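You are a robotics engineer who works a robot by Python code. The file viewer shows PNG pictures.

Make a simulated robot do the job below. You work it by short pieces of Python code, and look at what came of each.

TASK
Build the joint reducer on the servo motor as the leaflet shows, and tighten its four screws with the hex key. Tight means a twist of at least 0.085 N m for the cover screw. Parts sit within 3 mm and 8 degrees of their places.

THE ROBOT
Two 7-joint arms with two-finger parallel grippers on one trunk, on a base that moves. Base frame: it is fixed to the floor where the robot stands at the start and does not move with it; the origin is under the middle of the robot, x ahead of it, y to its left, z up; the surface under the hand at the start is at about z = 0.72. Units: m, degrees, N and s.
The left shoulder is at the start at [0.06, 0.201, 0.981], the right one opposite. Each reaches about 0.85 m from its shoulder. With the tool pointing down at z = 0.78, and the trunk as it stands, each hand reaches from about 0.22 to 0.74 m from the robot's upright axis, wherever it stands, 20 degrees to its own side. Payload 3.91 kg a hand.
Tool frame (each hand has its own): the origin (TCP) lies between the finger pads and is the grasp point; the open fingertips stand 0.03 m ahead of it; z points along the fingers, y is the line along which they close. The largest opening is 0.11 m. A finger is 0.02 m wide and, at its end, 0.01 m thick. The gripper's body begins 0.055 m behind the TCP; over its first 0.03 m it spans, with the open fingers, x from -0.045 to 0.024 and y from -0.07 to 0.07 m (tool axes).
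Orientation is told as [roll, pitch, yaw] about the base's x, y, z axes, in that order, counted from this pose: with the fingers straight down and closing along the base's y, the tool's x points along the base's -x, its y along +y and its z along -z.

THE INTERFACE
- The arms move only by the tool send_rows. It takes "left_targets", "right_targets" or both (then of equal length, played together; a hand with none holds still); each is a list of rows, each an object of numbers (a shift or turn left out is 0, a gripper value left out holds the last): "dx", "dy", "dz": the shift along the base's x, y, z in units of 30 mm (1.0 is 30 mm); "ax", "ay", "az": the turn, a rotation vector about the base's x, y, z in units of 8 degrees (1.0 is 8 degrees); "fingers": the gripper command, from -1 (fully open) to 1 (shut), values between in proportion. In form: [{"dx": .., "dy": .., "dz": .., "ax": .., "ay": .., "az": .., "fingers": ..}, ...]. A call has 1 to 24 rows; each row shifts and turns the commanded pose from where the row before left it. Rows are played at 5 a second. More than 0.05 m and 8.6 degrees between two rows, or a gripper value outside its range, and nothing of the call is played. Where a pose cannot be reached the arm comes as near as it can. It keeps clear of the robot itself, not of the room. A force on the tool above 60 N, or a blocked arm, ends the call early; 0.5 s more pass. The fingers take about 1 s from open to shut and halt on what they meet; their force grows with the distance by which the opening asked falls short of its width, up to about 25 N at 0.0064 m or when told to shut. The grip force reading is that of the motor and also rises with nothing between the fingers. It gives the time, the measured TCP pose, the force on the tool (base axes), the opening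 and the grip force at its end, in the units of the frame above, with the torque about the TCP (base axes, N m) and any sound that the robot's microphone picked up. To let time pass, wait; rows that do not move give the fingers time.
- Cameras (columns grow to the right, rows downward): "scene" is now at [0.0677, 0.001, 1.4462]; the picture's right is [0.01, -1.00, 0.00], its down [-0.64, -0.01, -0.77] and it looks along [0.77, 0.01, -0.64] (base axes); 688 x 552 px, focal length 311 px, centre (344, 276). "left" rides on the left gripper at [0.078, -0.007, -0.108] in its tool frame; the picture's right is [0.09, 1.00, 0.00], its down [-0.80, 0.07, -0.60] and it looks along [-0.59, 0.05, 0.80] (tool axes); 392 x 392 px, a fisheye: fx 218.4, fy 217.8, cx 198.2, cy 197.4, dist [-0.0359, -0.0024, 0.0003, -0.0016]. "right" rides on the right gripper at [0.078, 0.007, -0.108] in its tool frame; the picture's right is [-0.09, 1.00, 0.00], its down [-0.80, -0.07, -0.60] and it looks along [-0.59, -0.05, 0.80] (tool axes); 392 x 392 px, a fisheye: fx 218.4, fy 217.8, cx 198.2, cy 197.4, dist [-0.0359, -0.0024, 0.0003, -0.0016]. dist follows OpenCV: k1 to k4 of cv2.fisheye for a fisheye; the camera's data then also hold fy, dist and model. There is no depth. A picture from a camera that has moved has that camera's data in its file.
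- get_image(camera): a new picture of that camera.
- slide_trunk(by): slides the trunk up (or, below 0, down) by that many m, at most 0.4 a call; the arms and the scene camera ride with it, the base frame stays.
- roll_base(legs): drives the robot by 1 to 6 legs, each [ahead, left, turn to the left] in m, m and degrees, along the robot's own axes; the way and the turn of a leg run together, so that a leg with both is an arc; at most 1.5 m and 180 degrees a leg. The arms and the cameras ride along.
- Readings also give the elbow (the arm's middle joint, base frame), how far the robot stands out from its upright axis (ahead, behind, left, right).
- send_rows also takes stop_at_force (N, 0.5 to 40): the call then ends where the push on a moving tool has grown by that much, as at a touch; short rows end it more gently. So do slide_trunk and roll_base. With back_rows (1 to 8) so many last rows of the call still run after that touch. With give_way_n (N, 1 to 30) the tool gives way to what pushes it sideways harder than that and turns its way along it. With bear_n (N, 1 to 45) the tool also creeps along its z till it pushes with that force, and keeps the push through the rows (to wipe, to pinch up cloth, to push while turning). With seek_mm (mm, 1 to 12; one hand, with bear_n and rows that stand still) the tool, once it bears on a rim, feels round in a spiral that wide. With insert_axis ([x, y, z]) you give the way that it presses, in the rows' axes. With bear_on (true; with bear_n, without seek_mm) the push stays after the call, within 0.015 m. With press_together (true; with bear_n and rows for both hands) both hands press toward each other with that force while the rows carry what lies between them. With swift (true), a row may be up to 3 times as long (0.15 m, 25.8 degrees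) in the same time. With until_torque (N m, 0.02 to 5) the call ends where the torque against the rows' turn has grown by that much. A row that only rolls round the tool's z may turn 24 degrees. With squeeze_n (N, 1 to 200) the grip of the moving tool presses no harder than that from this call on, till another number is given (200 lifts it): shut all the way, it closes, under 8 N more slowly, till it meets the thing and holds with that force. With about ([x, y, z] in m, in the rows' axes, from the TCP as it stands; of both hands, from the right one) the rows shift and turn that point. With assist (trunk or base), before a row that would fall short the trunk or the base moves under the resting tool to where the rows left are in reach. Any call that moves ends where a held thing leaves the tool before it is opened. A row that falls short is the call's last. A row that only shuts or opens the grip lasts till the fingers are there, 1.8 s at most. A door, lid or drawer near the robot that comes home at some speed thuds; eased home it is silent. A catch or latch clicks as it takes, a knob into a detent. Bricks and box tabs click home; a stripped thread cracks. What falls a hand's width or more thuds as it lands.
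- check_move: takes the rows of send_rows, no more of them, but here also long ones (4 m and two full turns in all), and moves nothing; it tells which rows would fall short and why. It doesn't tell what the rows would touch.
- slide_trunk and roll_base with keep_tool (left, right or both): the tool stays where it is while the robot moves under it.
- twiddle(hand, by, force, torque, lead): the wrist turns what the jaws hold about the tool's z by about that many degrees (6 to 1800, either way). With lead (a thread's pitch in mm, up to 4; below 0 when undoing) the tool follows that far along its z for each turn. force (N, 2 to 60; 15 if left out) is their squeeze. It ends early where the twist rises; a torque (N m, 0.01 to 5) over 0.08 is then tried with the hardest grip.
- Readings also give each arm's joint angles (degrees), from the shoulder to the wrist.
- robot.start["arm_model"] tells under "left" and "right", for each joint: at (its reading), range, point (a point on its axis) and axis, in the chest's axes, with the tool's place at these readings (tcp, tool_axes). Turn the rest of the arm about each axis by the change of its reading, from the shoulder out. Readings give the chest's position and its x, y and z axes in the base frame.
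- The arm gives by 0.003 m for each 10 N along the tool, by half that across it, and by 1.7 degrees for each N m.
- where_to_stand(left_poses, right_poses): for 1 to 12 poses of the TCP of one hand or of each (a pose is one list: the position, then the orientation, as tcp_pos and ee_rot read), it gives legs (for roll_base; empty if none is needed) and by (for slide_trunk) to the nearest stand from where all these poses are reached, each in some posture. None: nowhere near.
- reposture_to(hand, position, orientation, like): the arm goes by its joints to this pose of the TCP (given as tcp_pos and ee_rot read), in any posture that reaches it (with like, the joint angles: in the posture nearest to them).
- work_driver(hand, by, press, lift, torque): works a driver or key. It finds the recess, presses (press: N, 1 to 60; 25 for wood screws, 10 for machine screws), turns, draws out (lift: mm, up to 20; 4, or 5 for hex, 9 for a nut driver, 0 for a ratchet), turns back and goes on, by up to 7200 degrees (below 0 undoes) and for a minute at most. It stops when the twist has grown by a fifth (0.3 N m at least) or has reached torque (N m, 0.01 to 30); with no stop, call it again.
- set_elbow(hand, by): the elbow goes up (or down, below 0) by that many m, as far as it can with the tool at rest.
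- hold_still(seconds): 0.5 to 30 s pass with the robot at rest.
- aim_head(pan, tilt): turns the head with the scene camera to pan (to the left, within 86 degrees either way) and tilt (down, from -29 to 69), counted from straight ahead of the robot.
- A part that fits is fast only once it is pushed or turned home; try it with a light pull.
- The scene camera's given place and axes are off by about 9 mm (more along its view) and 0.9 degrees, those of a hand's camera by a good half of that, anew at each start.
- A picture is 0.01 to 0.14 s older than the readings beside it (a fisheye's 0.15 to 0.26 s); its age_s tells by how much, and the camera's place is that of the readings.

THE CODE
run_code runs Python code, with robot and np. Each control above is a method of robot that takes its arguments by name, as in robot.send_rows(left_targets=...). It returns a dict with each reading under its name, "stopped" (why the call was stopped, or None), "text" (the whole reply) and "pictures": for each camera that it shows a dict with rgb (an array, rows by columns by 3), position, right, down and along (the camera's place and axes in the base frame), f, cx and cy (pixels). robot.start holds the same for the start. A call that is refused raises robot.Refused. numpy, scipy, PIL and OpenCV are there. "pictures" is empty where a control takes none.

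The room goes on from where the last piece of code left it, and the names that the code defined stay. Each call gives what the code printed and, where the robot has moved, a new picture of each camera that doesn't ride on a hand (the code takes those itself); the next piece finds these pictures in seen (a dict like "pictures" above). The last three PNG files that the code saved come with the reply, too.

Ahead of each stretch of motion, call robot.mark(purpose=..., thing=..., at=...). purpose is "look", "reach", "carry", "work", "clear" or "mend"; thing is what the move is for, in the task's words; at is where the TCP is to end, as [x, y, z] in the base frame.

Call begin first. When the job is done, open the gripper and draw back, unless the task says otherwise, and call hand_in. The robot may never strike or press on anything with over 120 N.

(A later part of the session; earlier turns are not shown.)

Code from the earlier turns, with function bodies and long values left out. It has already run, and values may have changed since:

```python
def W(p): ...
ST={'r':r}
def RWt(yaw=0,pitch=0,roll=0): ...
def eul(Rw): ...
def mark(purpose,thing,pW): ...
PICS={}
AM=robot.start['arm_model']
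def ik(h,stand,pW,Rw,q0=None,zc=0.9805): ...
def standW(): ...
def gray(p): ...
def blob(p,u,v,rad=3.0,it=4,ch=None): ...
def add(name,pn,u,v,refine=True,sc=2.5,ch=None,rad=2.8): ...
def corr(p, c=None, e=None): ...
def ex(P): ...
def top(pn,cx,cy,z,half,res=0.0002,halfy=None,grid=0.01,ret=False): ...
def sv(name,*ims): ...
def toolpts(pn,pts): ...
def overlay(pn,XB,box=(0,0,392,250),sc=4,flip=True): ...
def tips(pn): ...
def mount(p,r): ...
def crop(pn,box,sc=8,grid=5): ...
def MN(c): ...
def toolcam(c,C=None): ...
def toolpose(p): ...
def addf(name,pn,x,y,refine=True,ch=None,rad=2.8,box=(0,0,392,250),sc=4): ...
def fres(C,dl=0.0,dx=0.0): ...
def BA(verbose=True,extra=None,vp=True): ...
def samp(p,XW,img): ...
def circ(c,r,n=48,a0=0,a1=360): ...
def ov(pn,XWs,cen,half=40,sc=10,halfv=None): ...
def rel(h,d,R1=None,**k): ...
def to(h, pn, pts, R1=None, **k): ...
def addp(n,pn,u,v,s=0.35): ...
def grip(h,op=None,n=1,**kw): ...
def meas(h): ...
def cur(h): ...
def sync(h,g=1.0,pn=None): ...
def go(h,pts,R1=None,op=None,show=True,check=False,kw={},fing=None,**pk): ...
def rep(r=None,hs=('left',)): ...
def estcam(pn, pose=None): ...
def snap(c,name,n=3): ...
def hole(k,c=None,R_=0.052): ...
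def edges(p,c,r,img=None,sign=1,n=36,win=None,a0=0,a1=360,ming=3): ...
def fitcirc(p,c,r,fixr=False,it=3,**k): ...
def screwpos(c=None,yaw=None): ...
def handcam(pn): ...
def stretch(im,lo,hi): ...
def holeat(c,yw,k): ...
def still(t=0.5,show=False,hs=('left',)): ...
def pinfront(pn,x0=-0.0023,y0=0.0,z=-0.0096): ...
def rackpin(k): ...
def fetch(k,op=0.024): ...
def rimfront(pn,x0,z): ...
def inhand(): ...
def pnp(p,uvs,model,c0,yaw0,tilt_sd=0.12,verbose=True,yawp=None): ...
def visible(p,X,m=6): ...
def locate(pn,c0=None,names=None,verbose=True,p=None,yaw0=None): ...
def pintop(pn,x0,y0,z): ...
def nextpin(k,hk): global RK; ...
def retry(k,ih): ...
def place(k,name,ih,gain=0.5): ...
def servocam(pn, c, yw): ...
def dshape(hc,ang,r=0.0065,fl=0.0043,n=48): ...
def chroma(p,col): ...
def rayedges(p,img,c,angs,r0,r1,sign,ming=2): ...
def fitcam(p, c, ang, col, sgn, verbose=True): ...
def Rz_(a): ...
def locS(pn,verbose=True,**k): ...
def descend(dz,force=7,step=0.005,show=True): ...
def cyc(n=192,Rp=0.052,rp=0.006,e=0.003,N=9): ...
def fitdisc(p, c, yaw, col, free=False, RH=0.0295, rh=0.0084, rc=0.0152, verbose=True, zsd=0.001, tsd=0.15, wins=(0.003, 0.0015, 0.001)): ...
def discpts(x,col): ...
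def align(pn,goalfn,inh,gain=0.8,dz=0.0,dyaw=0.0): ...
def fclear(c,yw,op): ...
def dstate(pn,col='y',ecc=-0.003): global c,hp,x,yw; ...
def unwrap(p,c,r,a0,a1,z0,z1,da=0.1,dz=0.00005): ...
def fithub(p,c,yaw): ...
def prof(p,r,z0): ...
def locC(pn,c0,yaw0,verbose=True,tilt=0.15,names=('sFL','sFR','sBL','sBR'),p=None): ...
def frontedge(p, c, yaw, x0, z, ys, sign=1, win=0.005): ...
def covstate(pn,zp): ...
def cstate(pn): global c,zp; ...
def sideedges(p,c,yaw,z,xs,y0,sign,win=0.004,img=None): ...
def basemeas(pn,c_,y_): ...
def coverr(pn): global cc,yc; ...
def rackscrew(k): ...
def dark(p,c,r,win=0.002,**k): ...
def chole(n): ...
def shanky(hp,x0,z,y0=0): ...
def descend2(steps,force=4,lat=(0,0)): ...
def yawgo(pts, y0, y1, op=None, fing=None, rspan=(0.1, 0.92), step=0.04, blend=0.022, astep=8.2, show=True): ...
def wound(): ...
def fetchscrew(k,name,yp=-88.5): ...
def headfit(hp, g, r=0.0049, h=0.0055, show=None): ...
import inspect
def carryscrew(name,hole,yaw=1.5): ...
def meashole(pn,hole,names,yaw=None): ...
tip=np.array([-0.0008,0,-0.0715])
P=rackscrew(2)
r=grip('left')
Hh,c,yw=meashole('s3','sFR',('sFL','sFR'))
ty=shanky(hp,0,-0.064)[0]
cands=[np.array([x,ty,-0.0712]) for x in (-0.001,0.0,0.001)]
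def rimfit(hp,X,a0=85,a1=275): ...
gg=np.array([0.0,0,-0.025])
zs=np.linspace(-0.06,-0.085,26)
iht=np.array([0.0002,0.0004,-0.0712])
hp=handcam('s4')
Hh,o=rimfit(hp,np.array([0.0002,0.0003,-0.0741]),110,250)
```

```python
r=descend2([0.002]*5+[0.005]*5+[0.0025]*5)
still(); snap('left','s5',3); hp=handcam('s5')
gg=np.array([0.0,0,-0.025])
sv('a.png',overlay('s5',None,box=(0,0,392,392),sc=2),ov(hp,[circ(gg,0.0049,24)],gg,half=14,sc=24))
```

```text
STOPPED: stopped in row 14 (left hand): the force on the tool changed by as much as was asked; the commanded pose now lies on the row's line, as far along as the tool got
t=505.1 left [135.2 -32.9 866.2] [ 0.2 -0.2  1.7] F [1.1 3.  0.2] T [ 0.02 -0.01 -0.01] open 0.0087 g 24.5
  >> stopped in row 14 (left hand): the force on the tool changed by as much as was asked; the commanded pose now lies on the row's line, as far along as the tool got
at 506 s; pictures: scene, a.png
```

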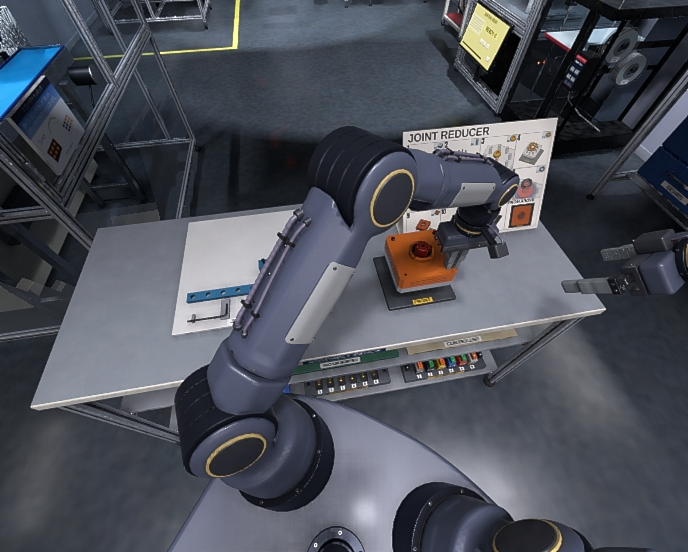

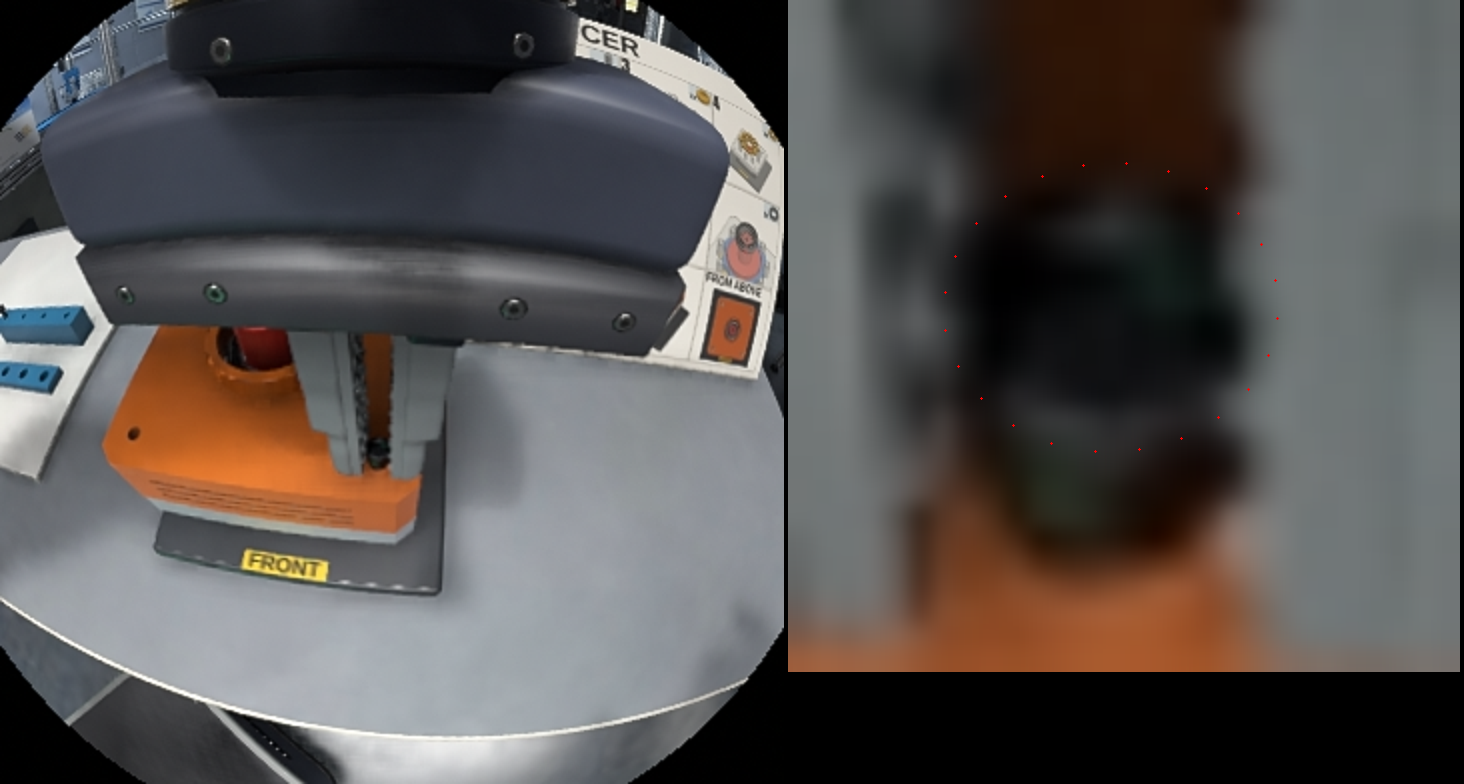

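```python
p0=cur('left')[0]; mark('work','screw 3',p0+[0,0,-0.003])
r=robot.twiddle(hand='left',by=1140,force=12,lead=1.0); ST['r']=r; rep(r); print(r['left_joint angles'])
sync('left'); still(); snap('left','s6',3); hp=handcam('s6')
sv('a.png',overlay('s6',None,box=(0,0,392,392),sc=2),ov(hp,[circ(gg,0.0049,24)],gg,half=14,sc=24))
```

```text
t=562.9 left [134.1 -34.8 864.2] [ -0.5   0.  120.8] F [-1.   0.3  0.4] T [ 0.02 -0.   -0.02] open 0.0158 g 0.0
  >> fingers rolled: 1140.0 | strokes: 7
[-10.6, 59.5, 28.1, 67.8, -44.5, 73.3, -156.6]
at 563 s; pictures: scene, a.png
```

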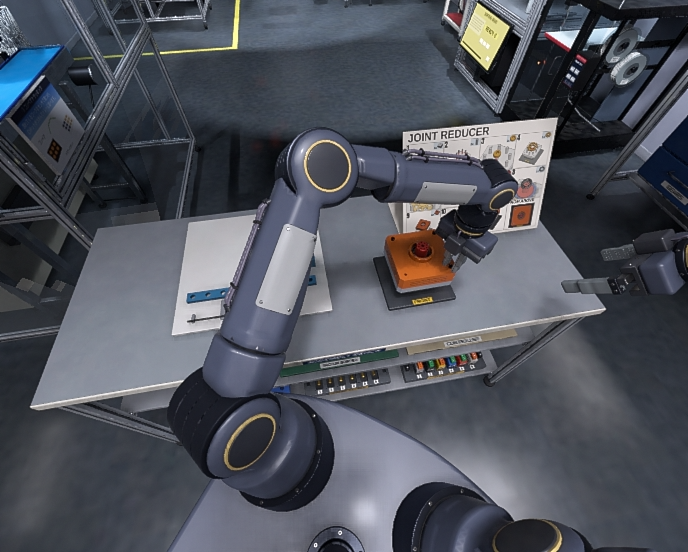

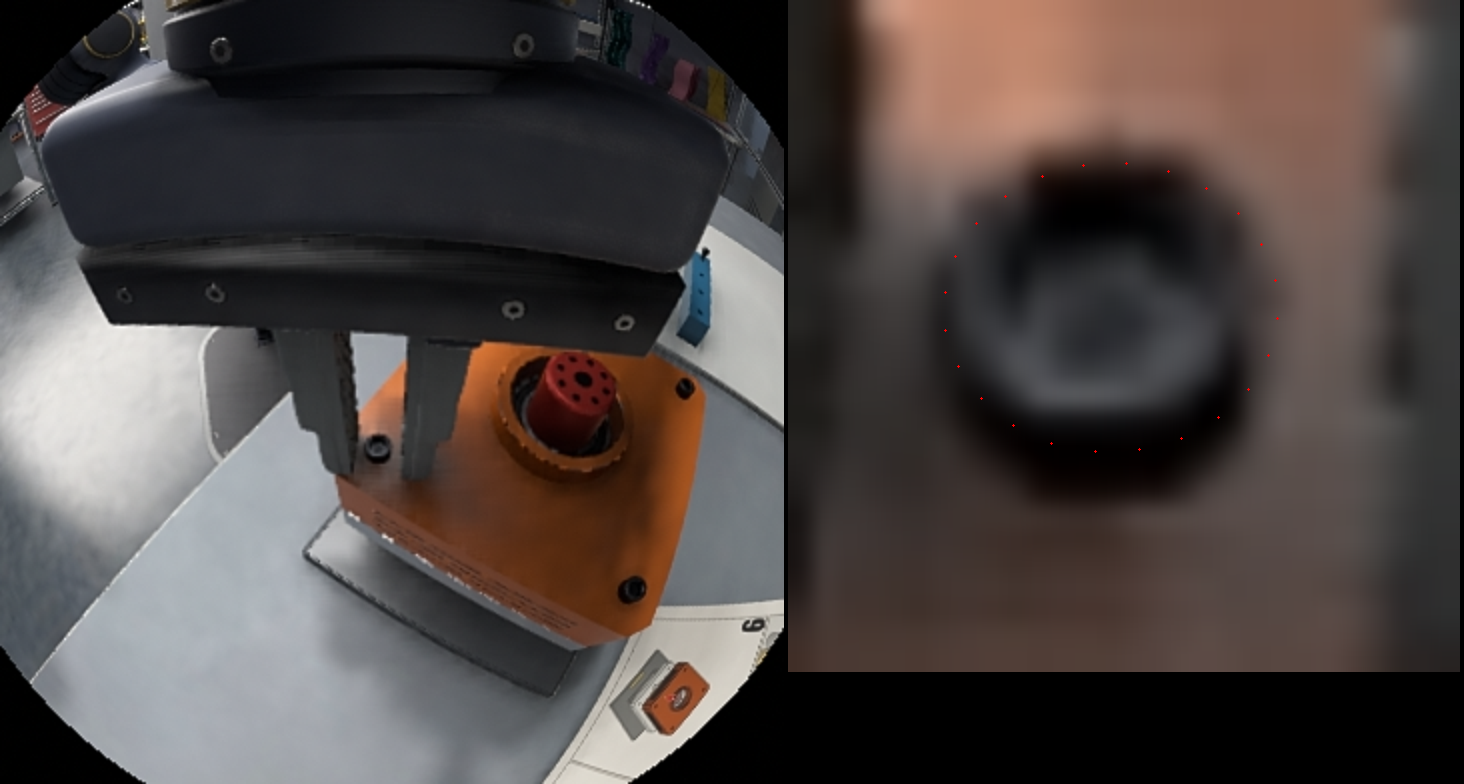

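```python
hp,g=fetchscrew(3,'screw 4')
hf=headfit(hp,g); print(g*1000,hf*1000)
PICS['k0']=dict(PICS['s1'])
sv('a.png',ov(hp,[circ(g,0.0049,24),circ(hf,0.0049,24)],g,half=20,sc=16),overlay('s1',None,box=(0,0,392,392),sc=2))
```

```text
from yaw -239.2
t=569.0 left [275.5 412.8 811. ] [ -0.3   0.  -88.5] F [ 0.3 -0.5  0.4] T [-0.03 -0.02  0.04] open 0.0219 g 0.0
   meas-cmd [-0.4  2.9  0. ] j7 -71.4
[  1.89295729  -0.09990748 -35.65724547] [  1.69073421   0.12811246 -35.65724547]
at 570 s; pictures: scene, a.png
```

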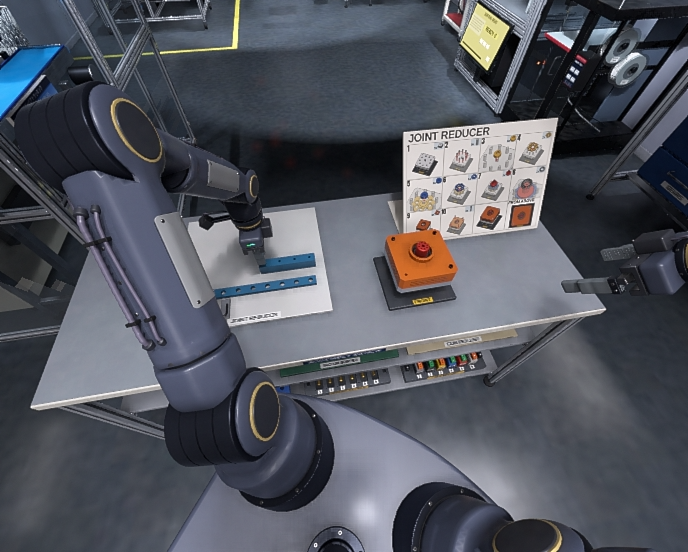

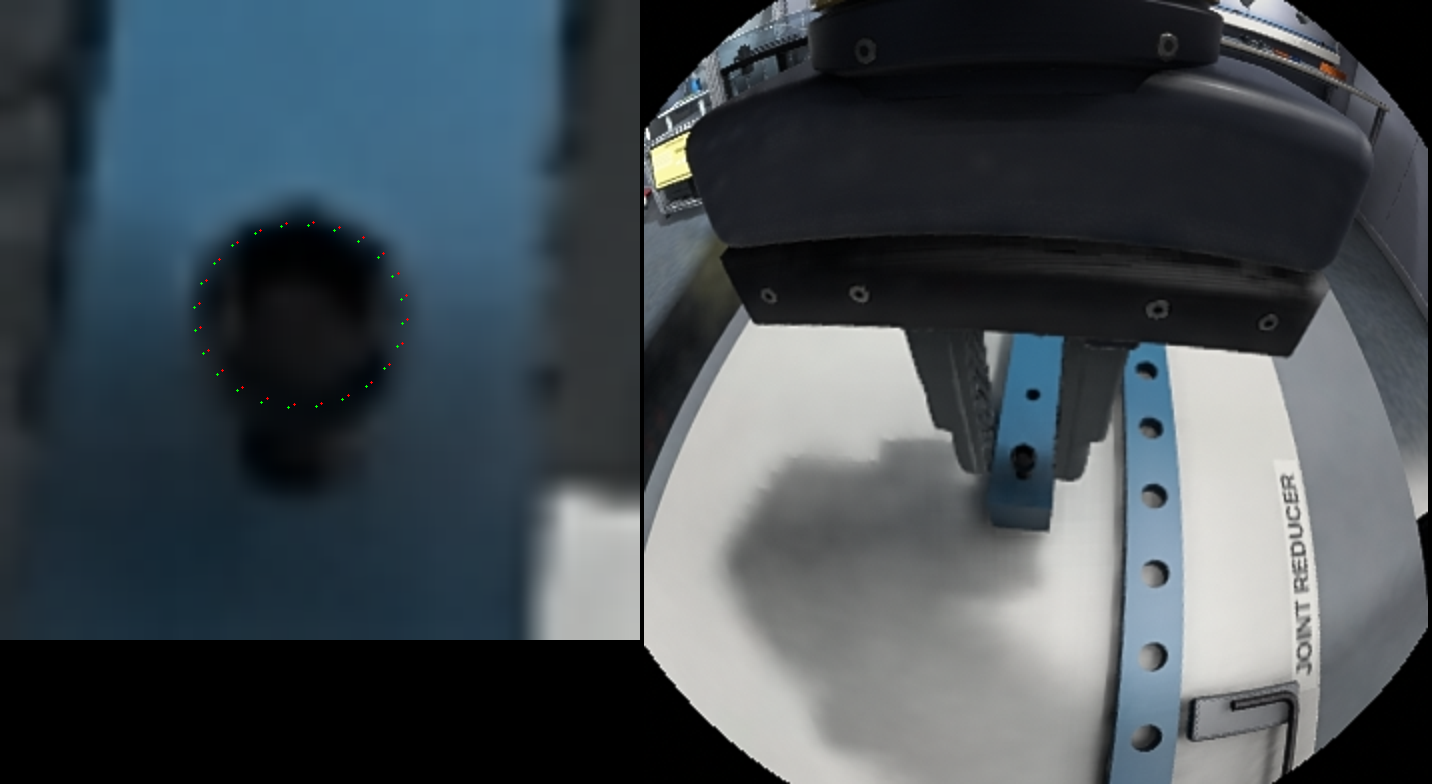

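```python
P=rackscrew(3); mark('reach','screw 4',[*P,0.799])
align('s1',np.array([0.0025,0.0002,0]),np.zeros(3),0.95,0.7992-cur('left')[0][2])
r=grip('left')
assert 0.007<r['left_opening']<0.011
snap('left','k1',2)
carryscrew('screw 4','sFL')
hp=handcam('s3'); PICS['k2']=dict(PICS['s3'])
pos,Rt=cur('left'); Hg=Rz_(-eul(Rt)[2])@(chole('sFL')-pos); print(Hg*1000)
Hh,o=rimfit(hp,Hg); print(Hh*1000,o[1:])
for z in (-0.05,-0.06,-0.066): print(z,np.array(shanky(hp,0.0,z))*1000)
ty=shanky(hp,0,-0.064)[0]
cands=[np.array([x,ty,-0.0712]) for x in (-0.001,0.0,0.001)]
sv('a.png',ov(hp,[circ(c_,0.0029,24,90,270) for c_ in cands]+[circ(Hh,0.0033,24)],tip,half=12,sc=28),overlay('s3',None,box=(0,0,392,392),sc=2))
sv('b.png',ov(hp,[],tip,half=12,sc=28),ov(hp,[circ(gg,0.0049,24),circ(gg-[0,0,0.0058],0.0049,24)],gg,half=14,sc=24))
```

```text
t=571.1 left [276.7 409.5 800.1] [ -0.3   0.  -88.2] F [-0.8  0.1 -0.6] T [ 0.02 -0.    0.01] open 0.0087 g 24.5
t=576.0 left [132.6  74.8 912.7] [0.2 0.2 1.8] F [-0.5  0.5  0.5] T [0.03 0.01 0.  ] open 0.0087 g 25.1
   meas-cmd [ 0.4 -0.   0.9] j7 63.1
[ -0.32108323   0.32977104 -80.33837108]
[ -0.24189232   0.54323398 -80.33837108] (np.float64(0.003297168378044512), 0.058990045835825455, 24)
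-0.05 [-0.2  6.4]
-0.06 [-0.45  5.9 ]
-0.066 [-0.4  6. ]
at 576 s; pictures: scene, a.png, b.png
```

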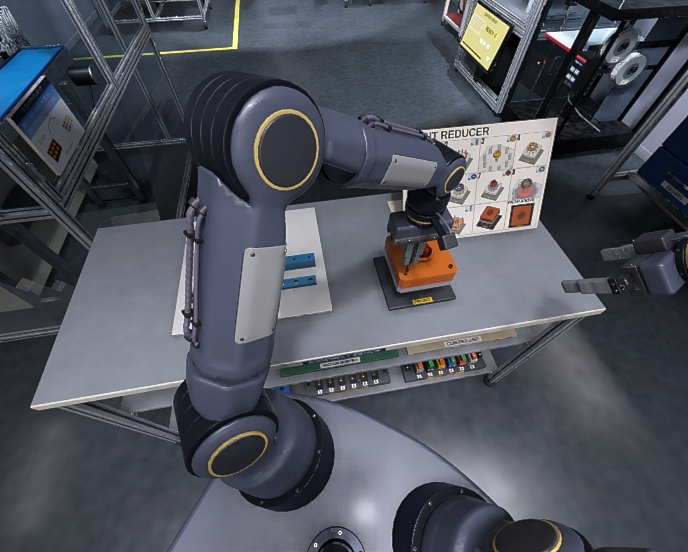

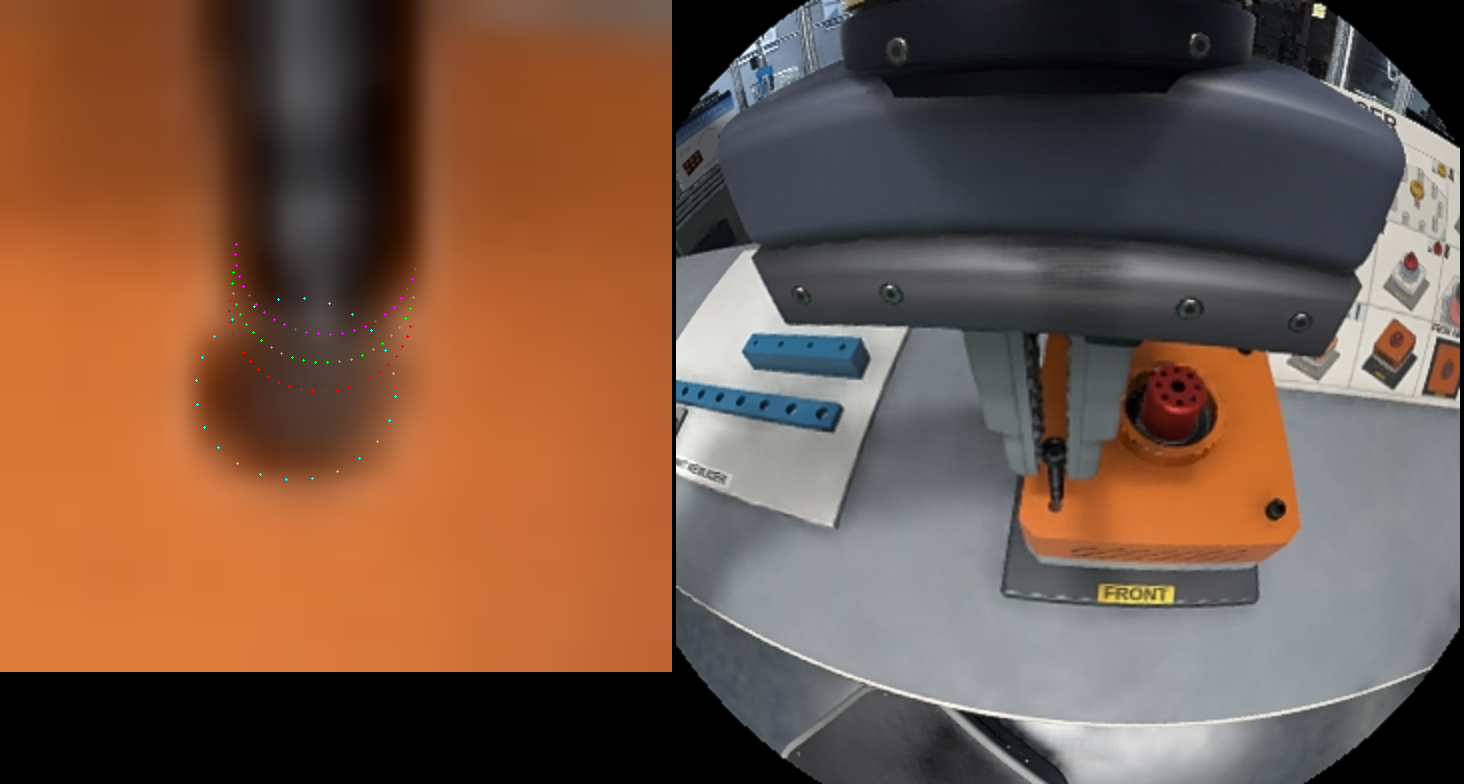

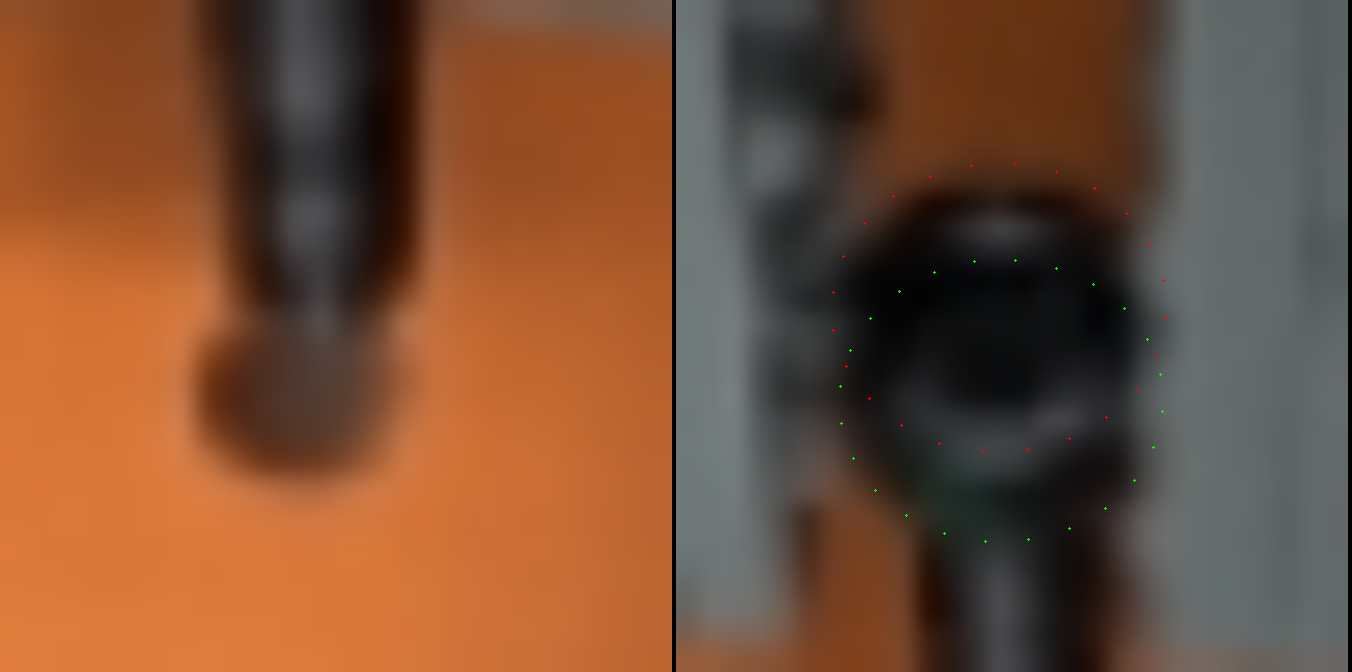

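```python
Hh,o=rimfit(hp,np.array([0,0.0005,-0.0811])); iht=np.array([0.0005,-0.0004,-0.0712])
align('s3',Hh,iht,0.8,-0.0072); still(); snap('left','s4',3); hp=handcam('s4')
Hh,o=rimfit(hp,np.array([0.0004,-0.0003,-0.0741]),110,250); print(Hh*1000,o[1:])
sv('a.png',ov(hp,[],tip,half=10,sc=32),ov(hp,[circ(iht,0.0029,24,90,270),circ(Hh,0.0033,24)],tip,half=10,sc=32))
d=Hh-iht
if np.hypot(d[0],d[1])<0.0004:
    r=descend2([0.002]*5+[0.005]*5+[0.0025]*5)
    still(); snap('left','s5',3); hp=handcam('s5')
    sv('b.png',overlay('s5',None,box=(0,0,392,392),sc=2),ov(hp,[circ(gg,0.0049,24)],gg,half=14,sc=24))
```

```text
[  0.56462288  -0.89219926 -74.1       ] (np.float64(0.003295678519112519), 0.12695909219146628, 24)
at 577 s; pictures: scene, a.png
```

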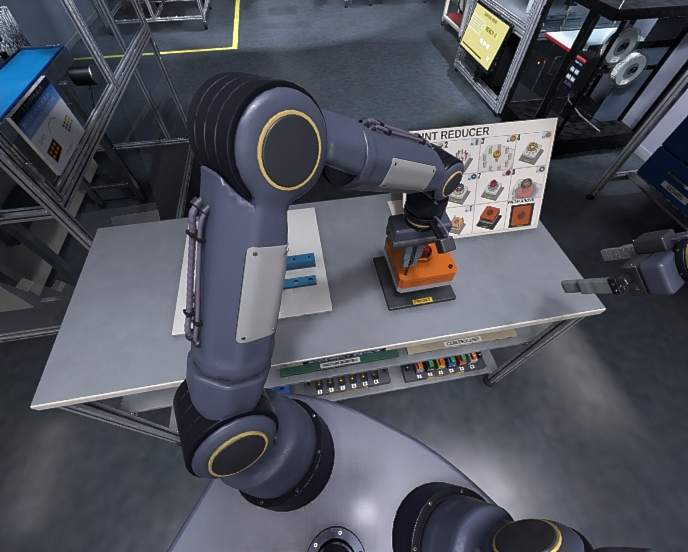

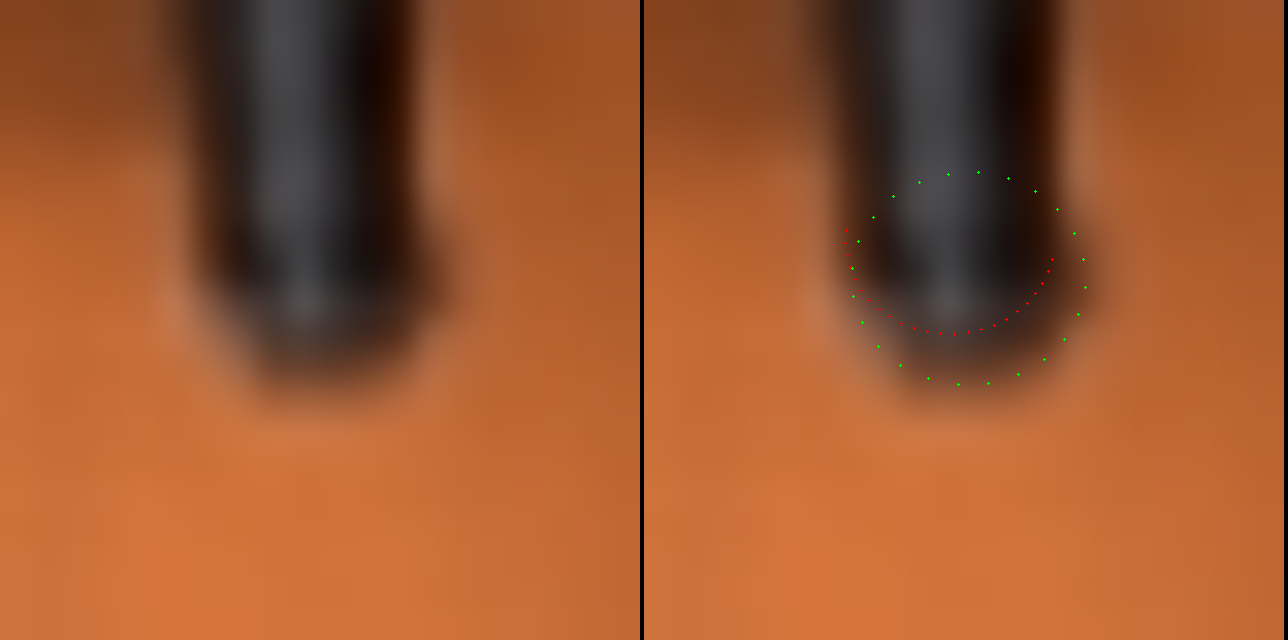

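```python
r=descend2([0.001]+[0.002]*5+[0.005]*5+[0.0025]*4,lat=(0,-0.00045))
still(); snap('left','s5',3); hp=handcam('s5')
sv('b.png',overlay('s5',None,box=(0,0,392,392),sc=2),ov(hp,[circ(gg,0.0049,24)],gg,half=14,sc=24))
```

```text
STOPPED: stopped in row 14 (left hand): the force on the tool changed by as much as was asked; the commanded pose now lies on the row's line, as far along as the tool got
t=580.8 left [131.4  73.7 866. ] [0.2 0.3 1.8] F [-1.5  0.1 -0.5] T [-0.    0.01 -0.01] open 0.0087 g 25.1
  >> stopped in row 14 (left hand): the force on the tool changed by as much as was asked; the commanded pose now lies on the row's line, as far along as the tool got
at 581 s; pictures: scene, b.png
```

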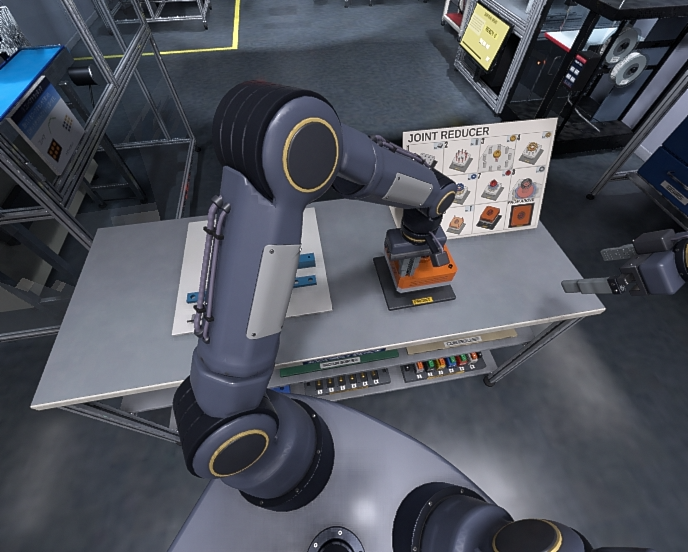

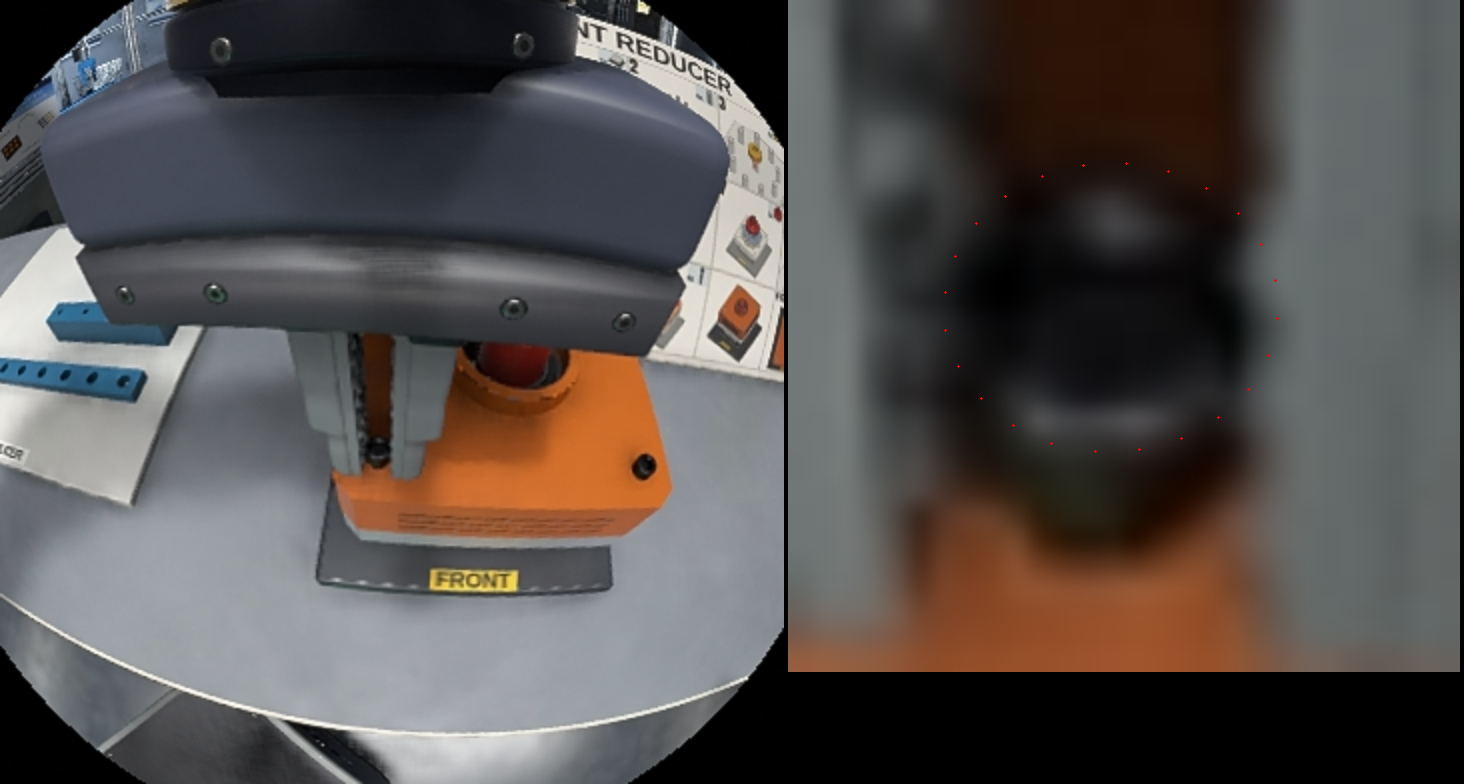

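```python
p0=cur('left')[0]; mark('work','screw 4',p0+[0,0,-0.003])
r=robot.twiddle(hand='left',by=1140,force=12,lead=1.0); ST['r']=r; rep(r); print(r['left_joint angles'])
sync('left'); still(); snap('left','s6',3); hp=handcam('s6'); snap('scene','sk',6)
sv('a.png',overlay('s6',None,box=(0,0,392,392),sc=2),ov(hp,[circ(gg,0.0049,24)],gg,half=14,sc=24))
sv('b.png',crop('sk',(165,270,265,345),sc=10,grid=0))
```

```text
t=638.6 left [131.8  75.3 864.3] [1.000e-01 4.000e-01 1.207e+02] F [ 1.1 -1.  -0.9] T [0.03 0.03 0.02] open 0.0166 g 0.0
  >> fingers rolled: 1140.0 | strokes: 7
[3.0, 45.2, 32.6, 92.6, -46.3, 65.0, -154.6]
at 639 s; pictures: scene, a.png, b.png
```

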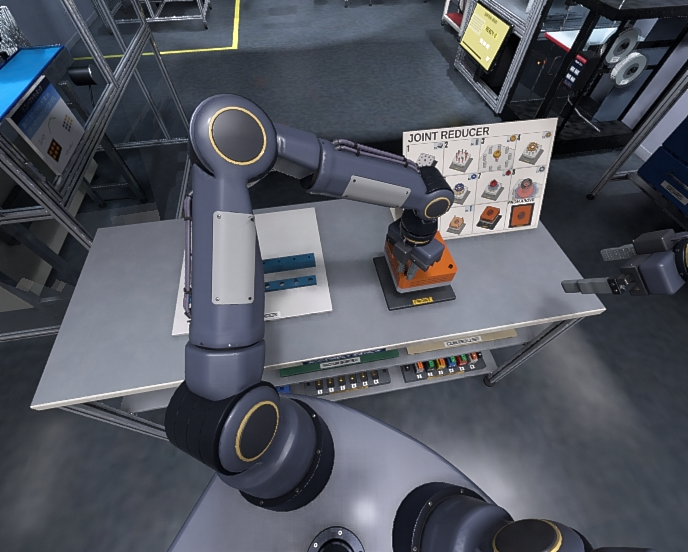

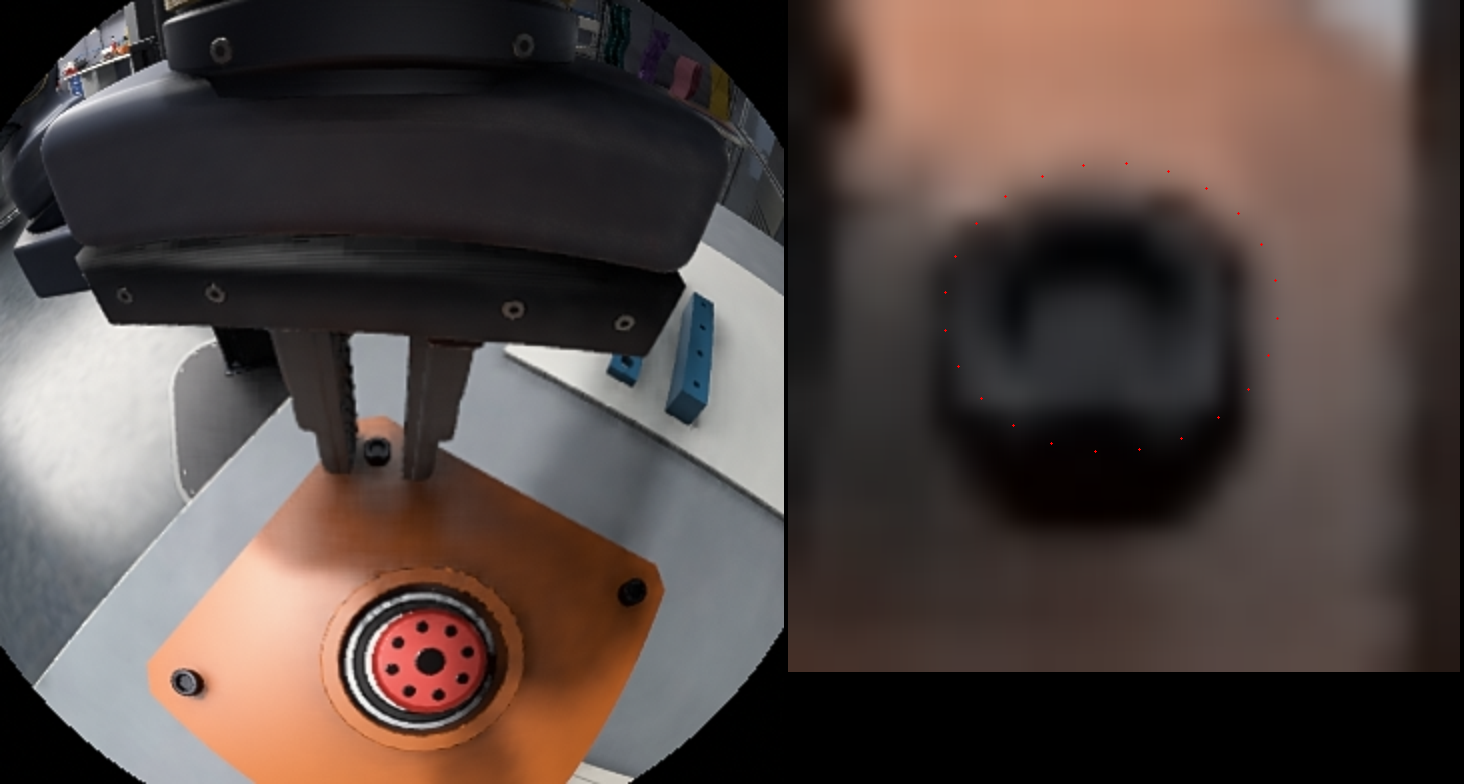

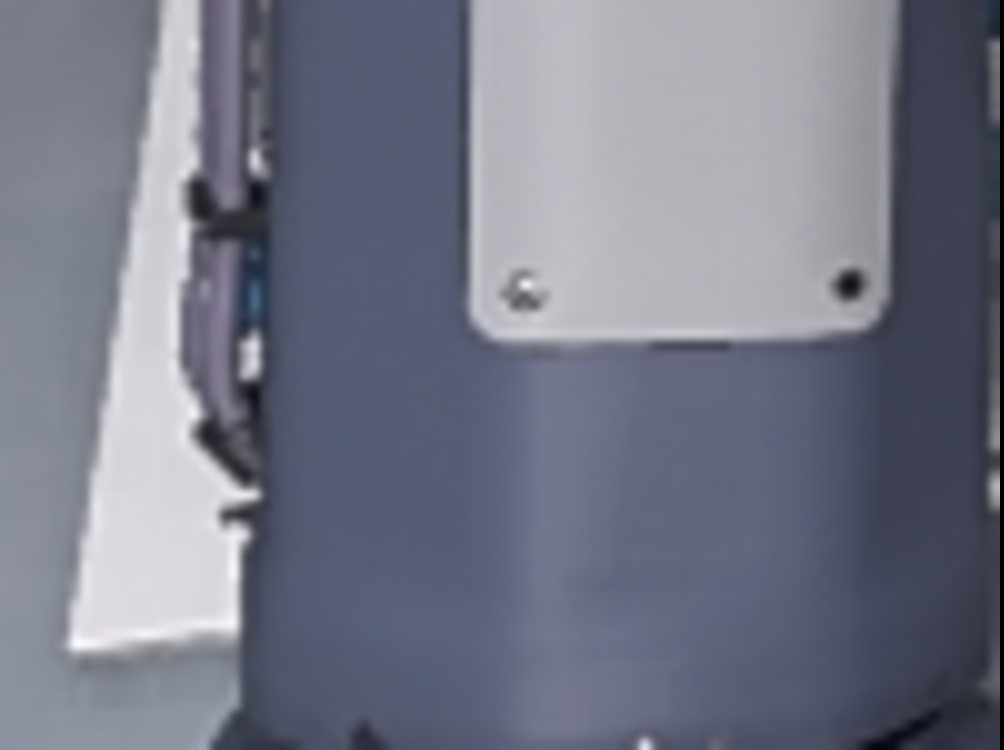

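```python
for pn in ('f6','f7','f8','f9','l3','l5','k0','k1'):
    p=PICS[pn]; print(pn,p['cam'],(W(p['position'])*1000).round(0), 'est' in p)
ims=[]
for pn in ('f6','f7','f8','f9'):
    p=estcam(pn); ims.append(top(p,0.165,0.55,0.742,0.045,0.00025,halfy=0.07))
sv('a.png',np.vstack([np.hstack(ims[:2]),np.hstack(ims[2:])]))
sv('b.png',*[overlay(pn,None,box=(0,0,392,392),sc=2) for pn in ('f7','f9')])
```

```text
f6 left [139. 473. 880.] True
f7 left [139. 512. 884.] True
f8 left [138. 548. 881.] True
f9 left [134. 585. 881.] True
l3 left [ -20.  378. 1147.] False
l5 left [ 168.  240. 1148.] False
k0 left [268. 489. 918.] True
k1 left [267. 486. 907.] True
at 639 s; pictures: a.png, b.png
```

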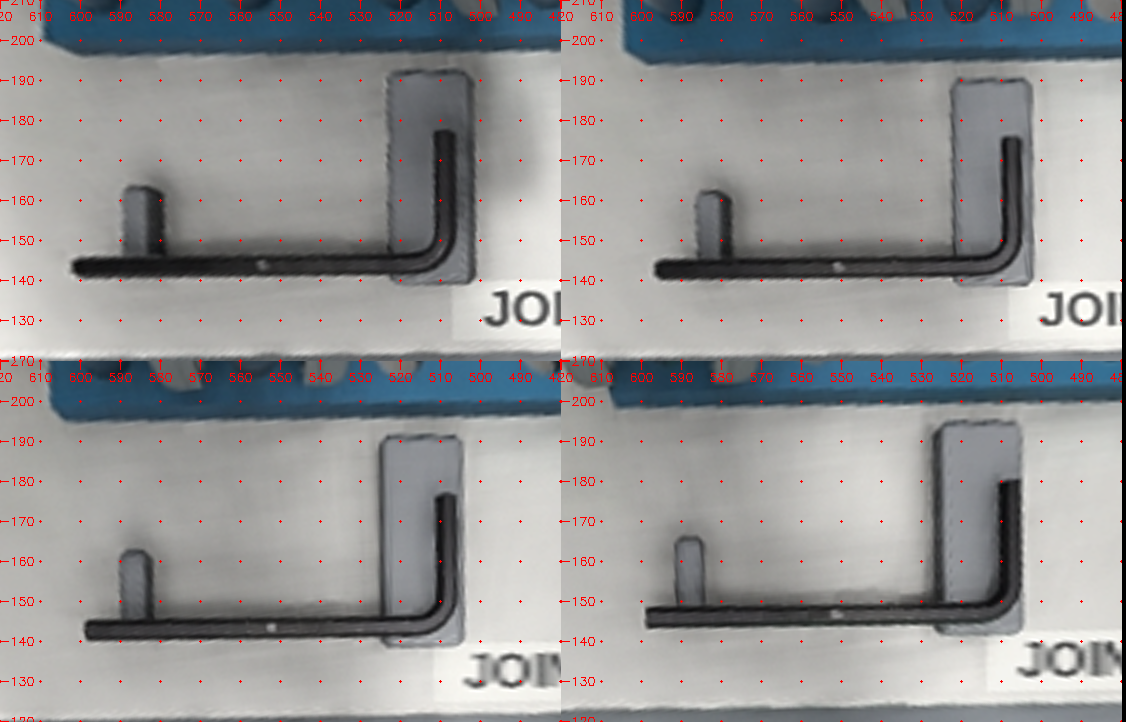

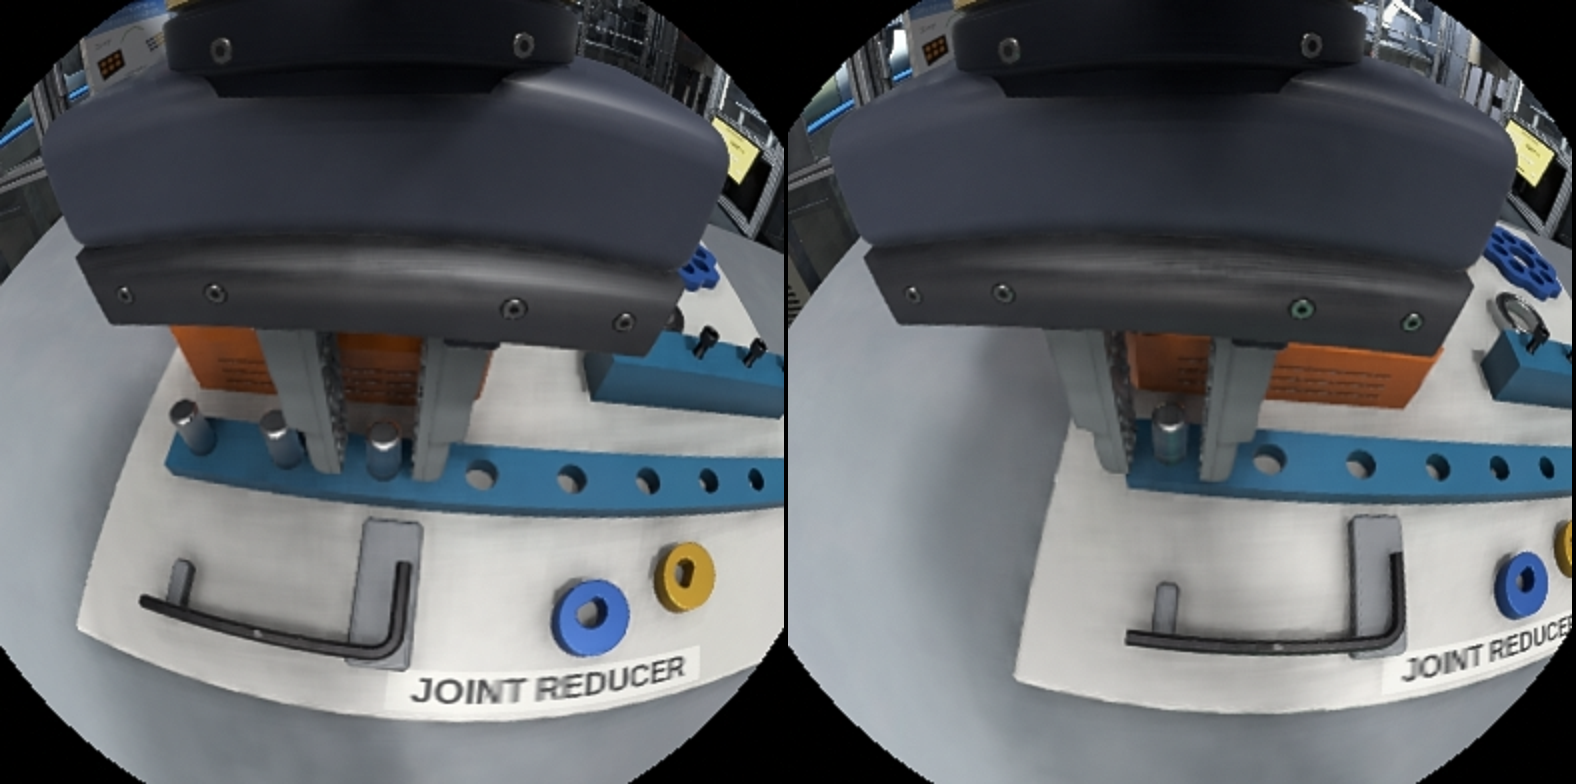

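```python
r=ST['r']; print(r['text']); print(standW())
print(AM['right']['range'])
st=standW()
qR=np.array(r['right_joint angles'])
for zc in (0.9805,1.05,1.12):
    for n in ('sFR','sFL','sBL','sBR'):
        H=chole(n); print(zc,n,ik('right',st,[H[0],H[1],0.935],RWt(0),qR,zc))
for h,yaw in (('right',90),('right',-90),('left',90),('left',-90)):
    print(h,yaw,ik(h,st,[0.145,0.566,0.77],RWt(yaw),r[h+'_joint angles'] if h=='right' else [10,45,0,80,0,55,0]))
```

```text
clock: 639.1
left_tcp_pos: [0.9483, 0.1871, 0.8643]
left_ee_rot: [0.1, 0.4, -74.2]
left_wrist_force: [0.1, 1.5, -0.5]
left_mean force: [-0.12, 0.13, -0.04]
left_wrist_torque: [0.02, -0.03, 0.0]
left_opening: 0.0166
left_grasp_force: 0.1
left_joint angles: [3.0, 45.2, 32.6, 92.6, -46.3, 65.0, -154.6]
left_elbow: [0.9021, -0.0931, 1.2005]
right_tcp_pos: [1.1652, 0.4091, 0.9993]
right_ee_rot: [0.2, -35.3, -169.8]
right_wrist_force: [-0.1, 0.2, -0.8]
right_mean force: [0.01, 0.14, 0.1]
right_wrist_torque: [0.02, 0.0, 0.01]
right_opening: 0.1099
right_grasp_force: 0.0
right_joint angles: [40.4, 22.7, 42.7, 90.7, -4.2, 55.6, -63.6]
right_elbow: [1.5134, 0.2357, 1.2467]
trunk travel left (down, up): [-0.425, 0.165]
robot x, y, heading: [1.3212, -0.1341, 130.1]
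stands out: [0.587, 0.287, 0.37, 0.46]
chest position: [1.3212, -0.1329, 0.981]
chest axes: [[-0.644, 0.765, -0.0021], [-0.765, -0.644, 0.0005], [-0.0009, 0.0019, 1.0]]
head pan, tilt: [25.0, 55.0]
[ -0.31125758   0.28986719 -35.        ]
[[-129.0, 129.0], [-84.0, 118.0], [-147.0, 147.0], [2.0, 152.0], [-164.0, 164.0], [-115.0, 115.0], [-172.0, 172.0]]
0.9805 sFR (array([-17.,  52.,  17.,  64., -31.,  78.,   4.]), 0.0)
0.9805 sFL (array([-27.,  52.,  17.,  69., -30.,  76.,  16.]), 0.0)
0.9805 sBL (array([-34.,  78.,  14.,  21., -30.,  95.,   4.]), 0.0)
0.9805 sBR (array([-27.,  84.,  13.,   2., -31., 103., -11.]), 2.6)
1.05 sFR (array([-16.,  56.,  13.,  69., -31.,  68.,   4.]), 0.0)
1.05 sFL (array([-27.,  57.,  13.,  74., -30.,  66.,  16.]), 0.0)
1.05 sBL (array([-31.,  78.,  13.,  31., -29.,  84.,   7.]), 0.0)
1.05 sBR (array([-23.,  81.,  13.,  20., -31.,  89.,  -6.]), 0.0)
1.12 sFR (array([-16.,  62.,   8.,  71., -31.,  59.,   4.]), 0.0)
1.12 sFL (array([-28.,  63.,   7.,  76., -28.,  56.,  16.]), 0.0)
1.12 sBL (array([-29.,  83.,  11.,  35., -29.,  76.,   7.]), 0.0)
1.12 sBR (array([-21.,  84.,  12.,  25., -30.,  80.,  -4.]), 0.0)
right 90 (array([-76., 109.,  13.,   2., -17.,  80., -48.]), 40.0)
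right -90 (array([-76., 109.,  11.,   2., -16.,  80., 132.]), 40.1)
left 90 (array([ 21.,  24., -47., 120.,  19.,  26.,  47.]), 0.0)
left -90 (array([ 60.,  18.,   0., 120., -23.,  27., -96.]), 0.0)
at 639 s; pictures: none, as the robot has not moved
```

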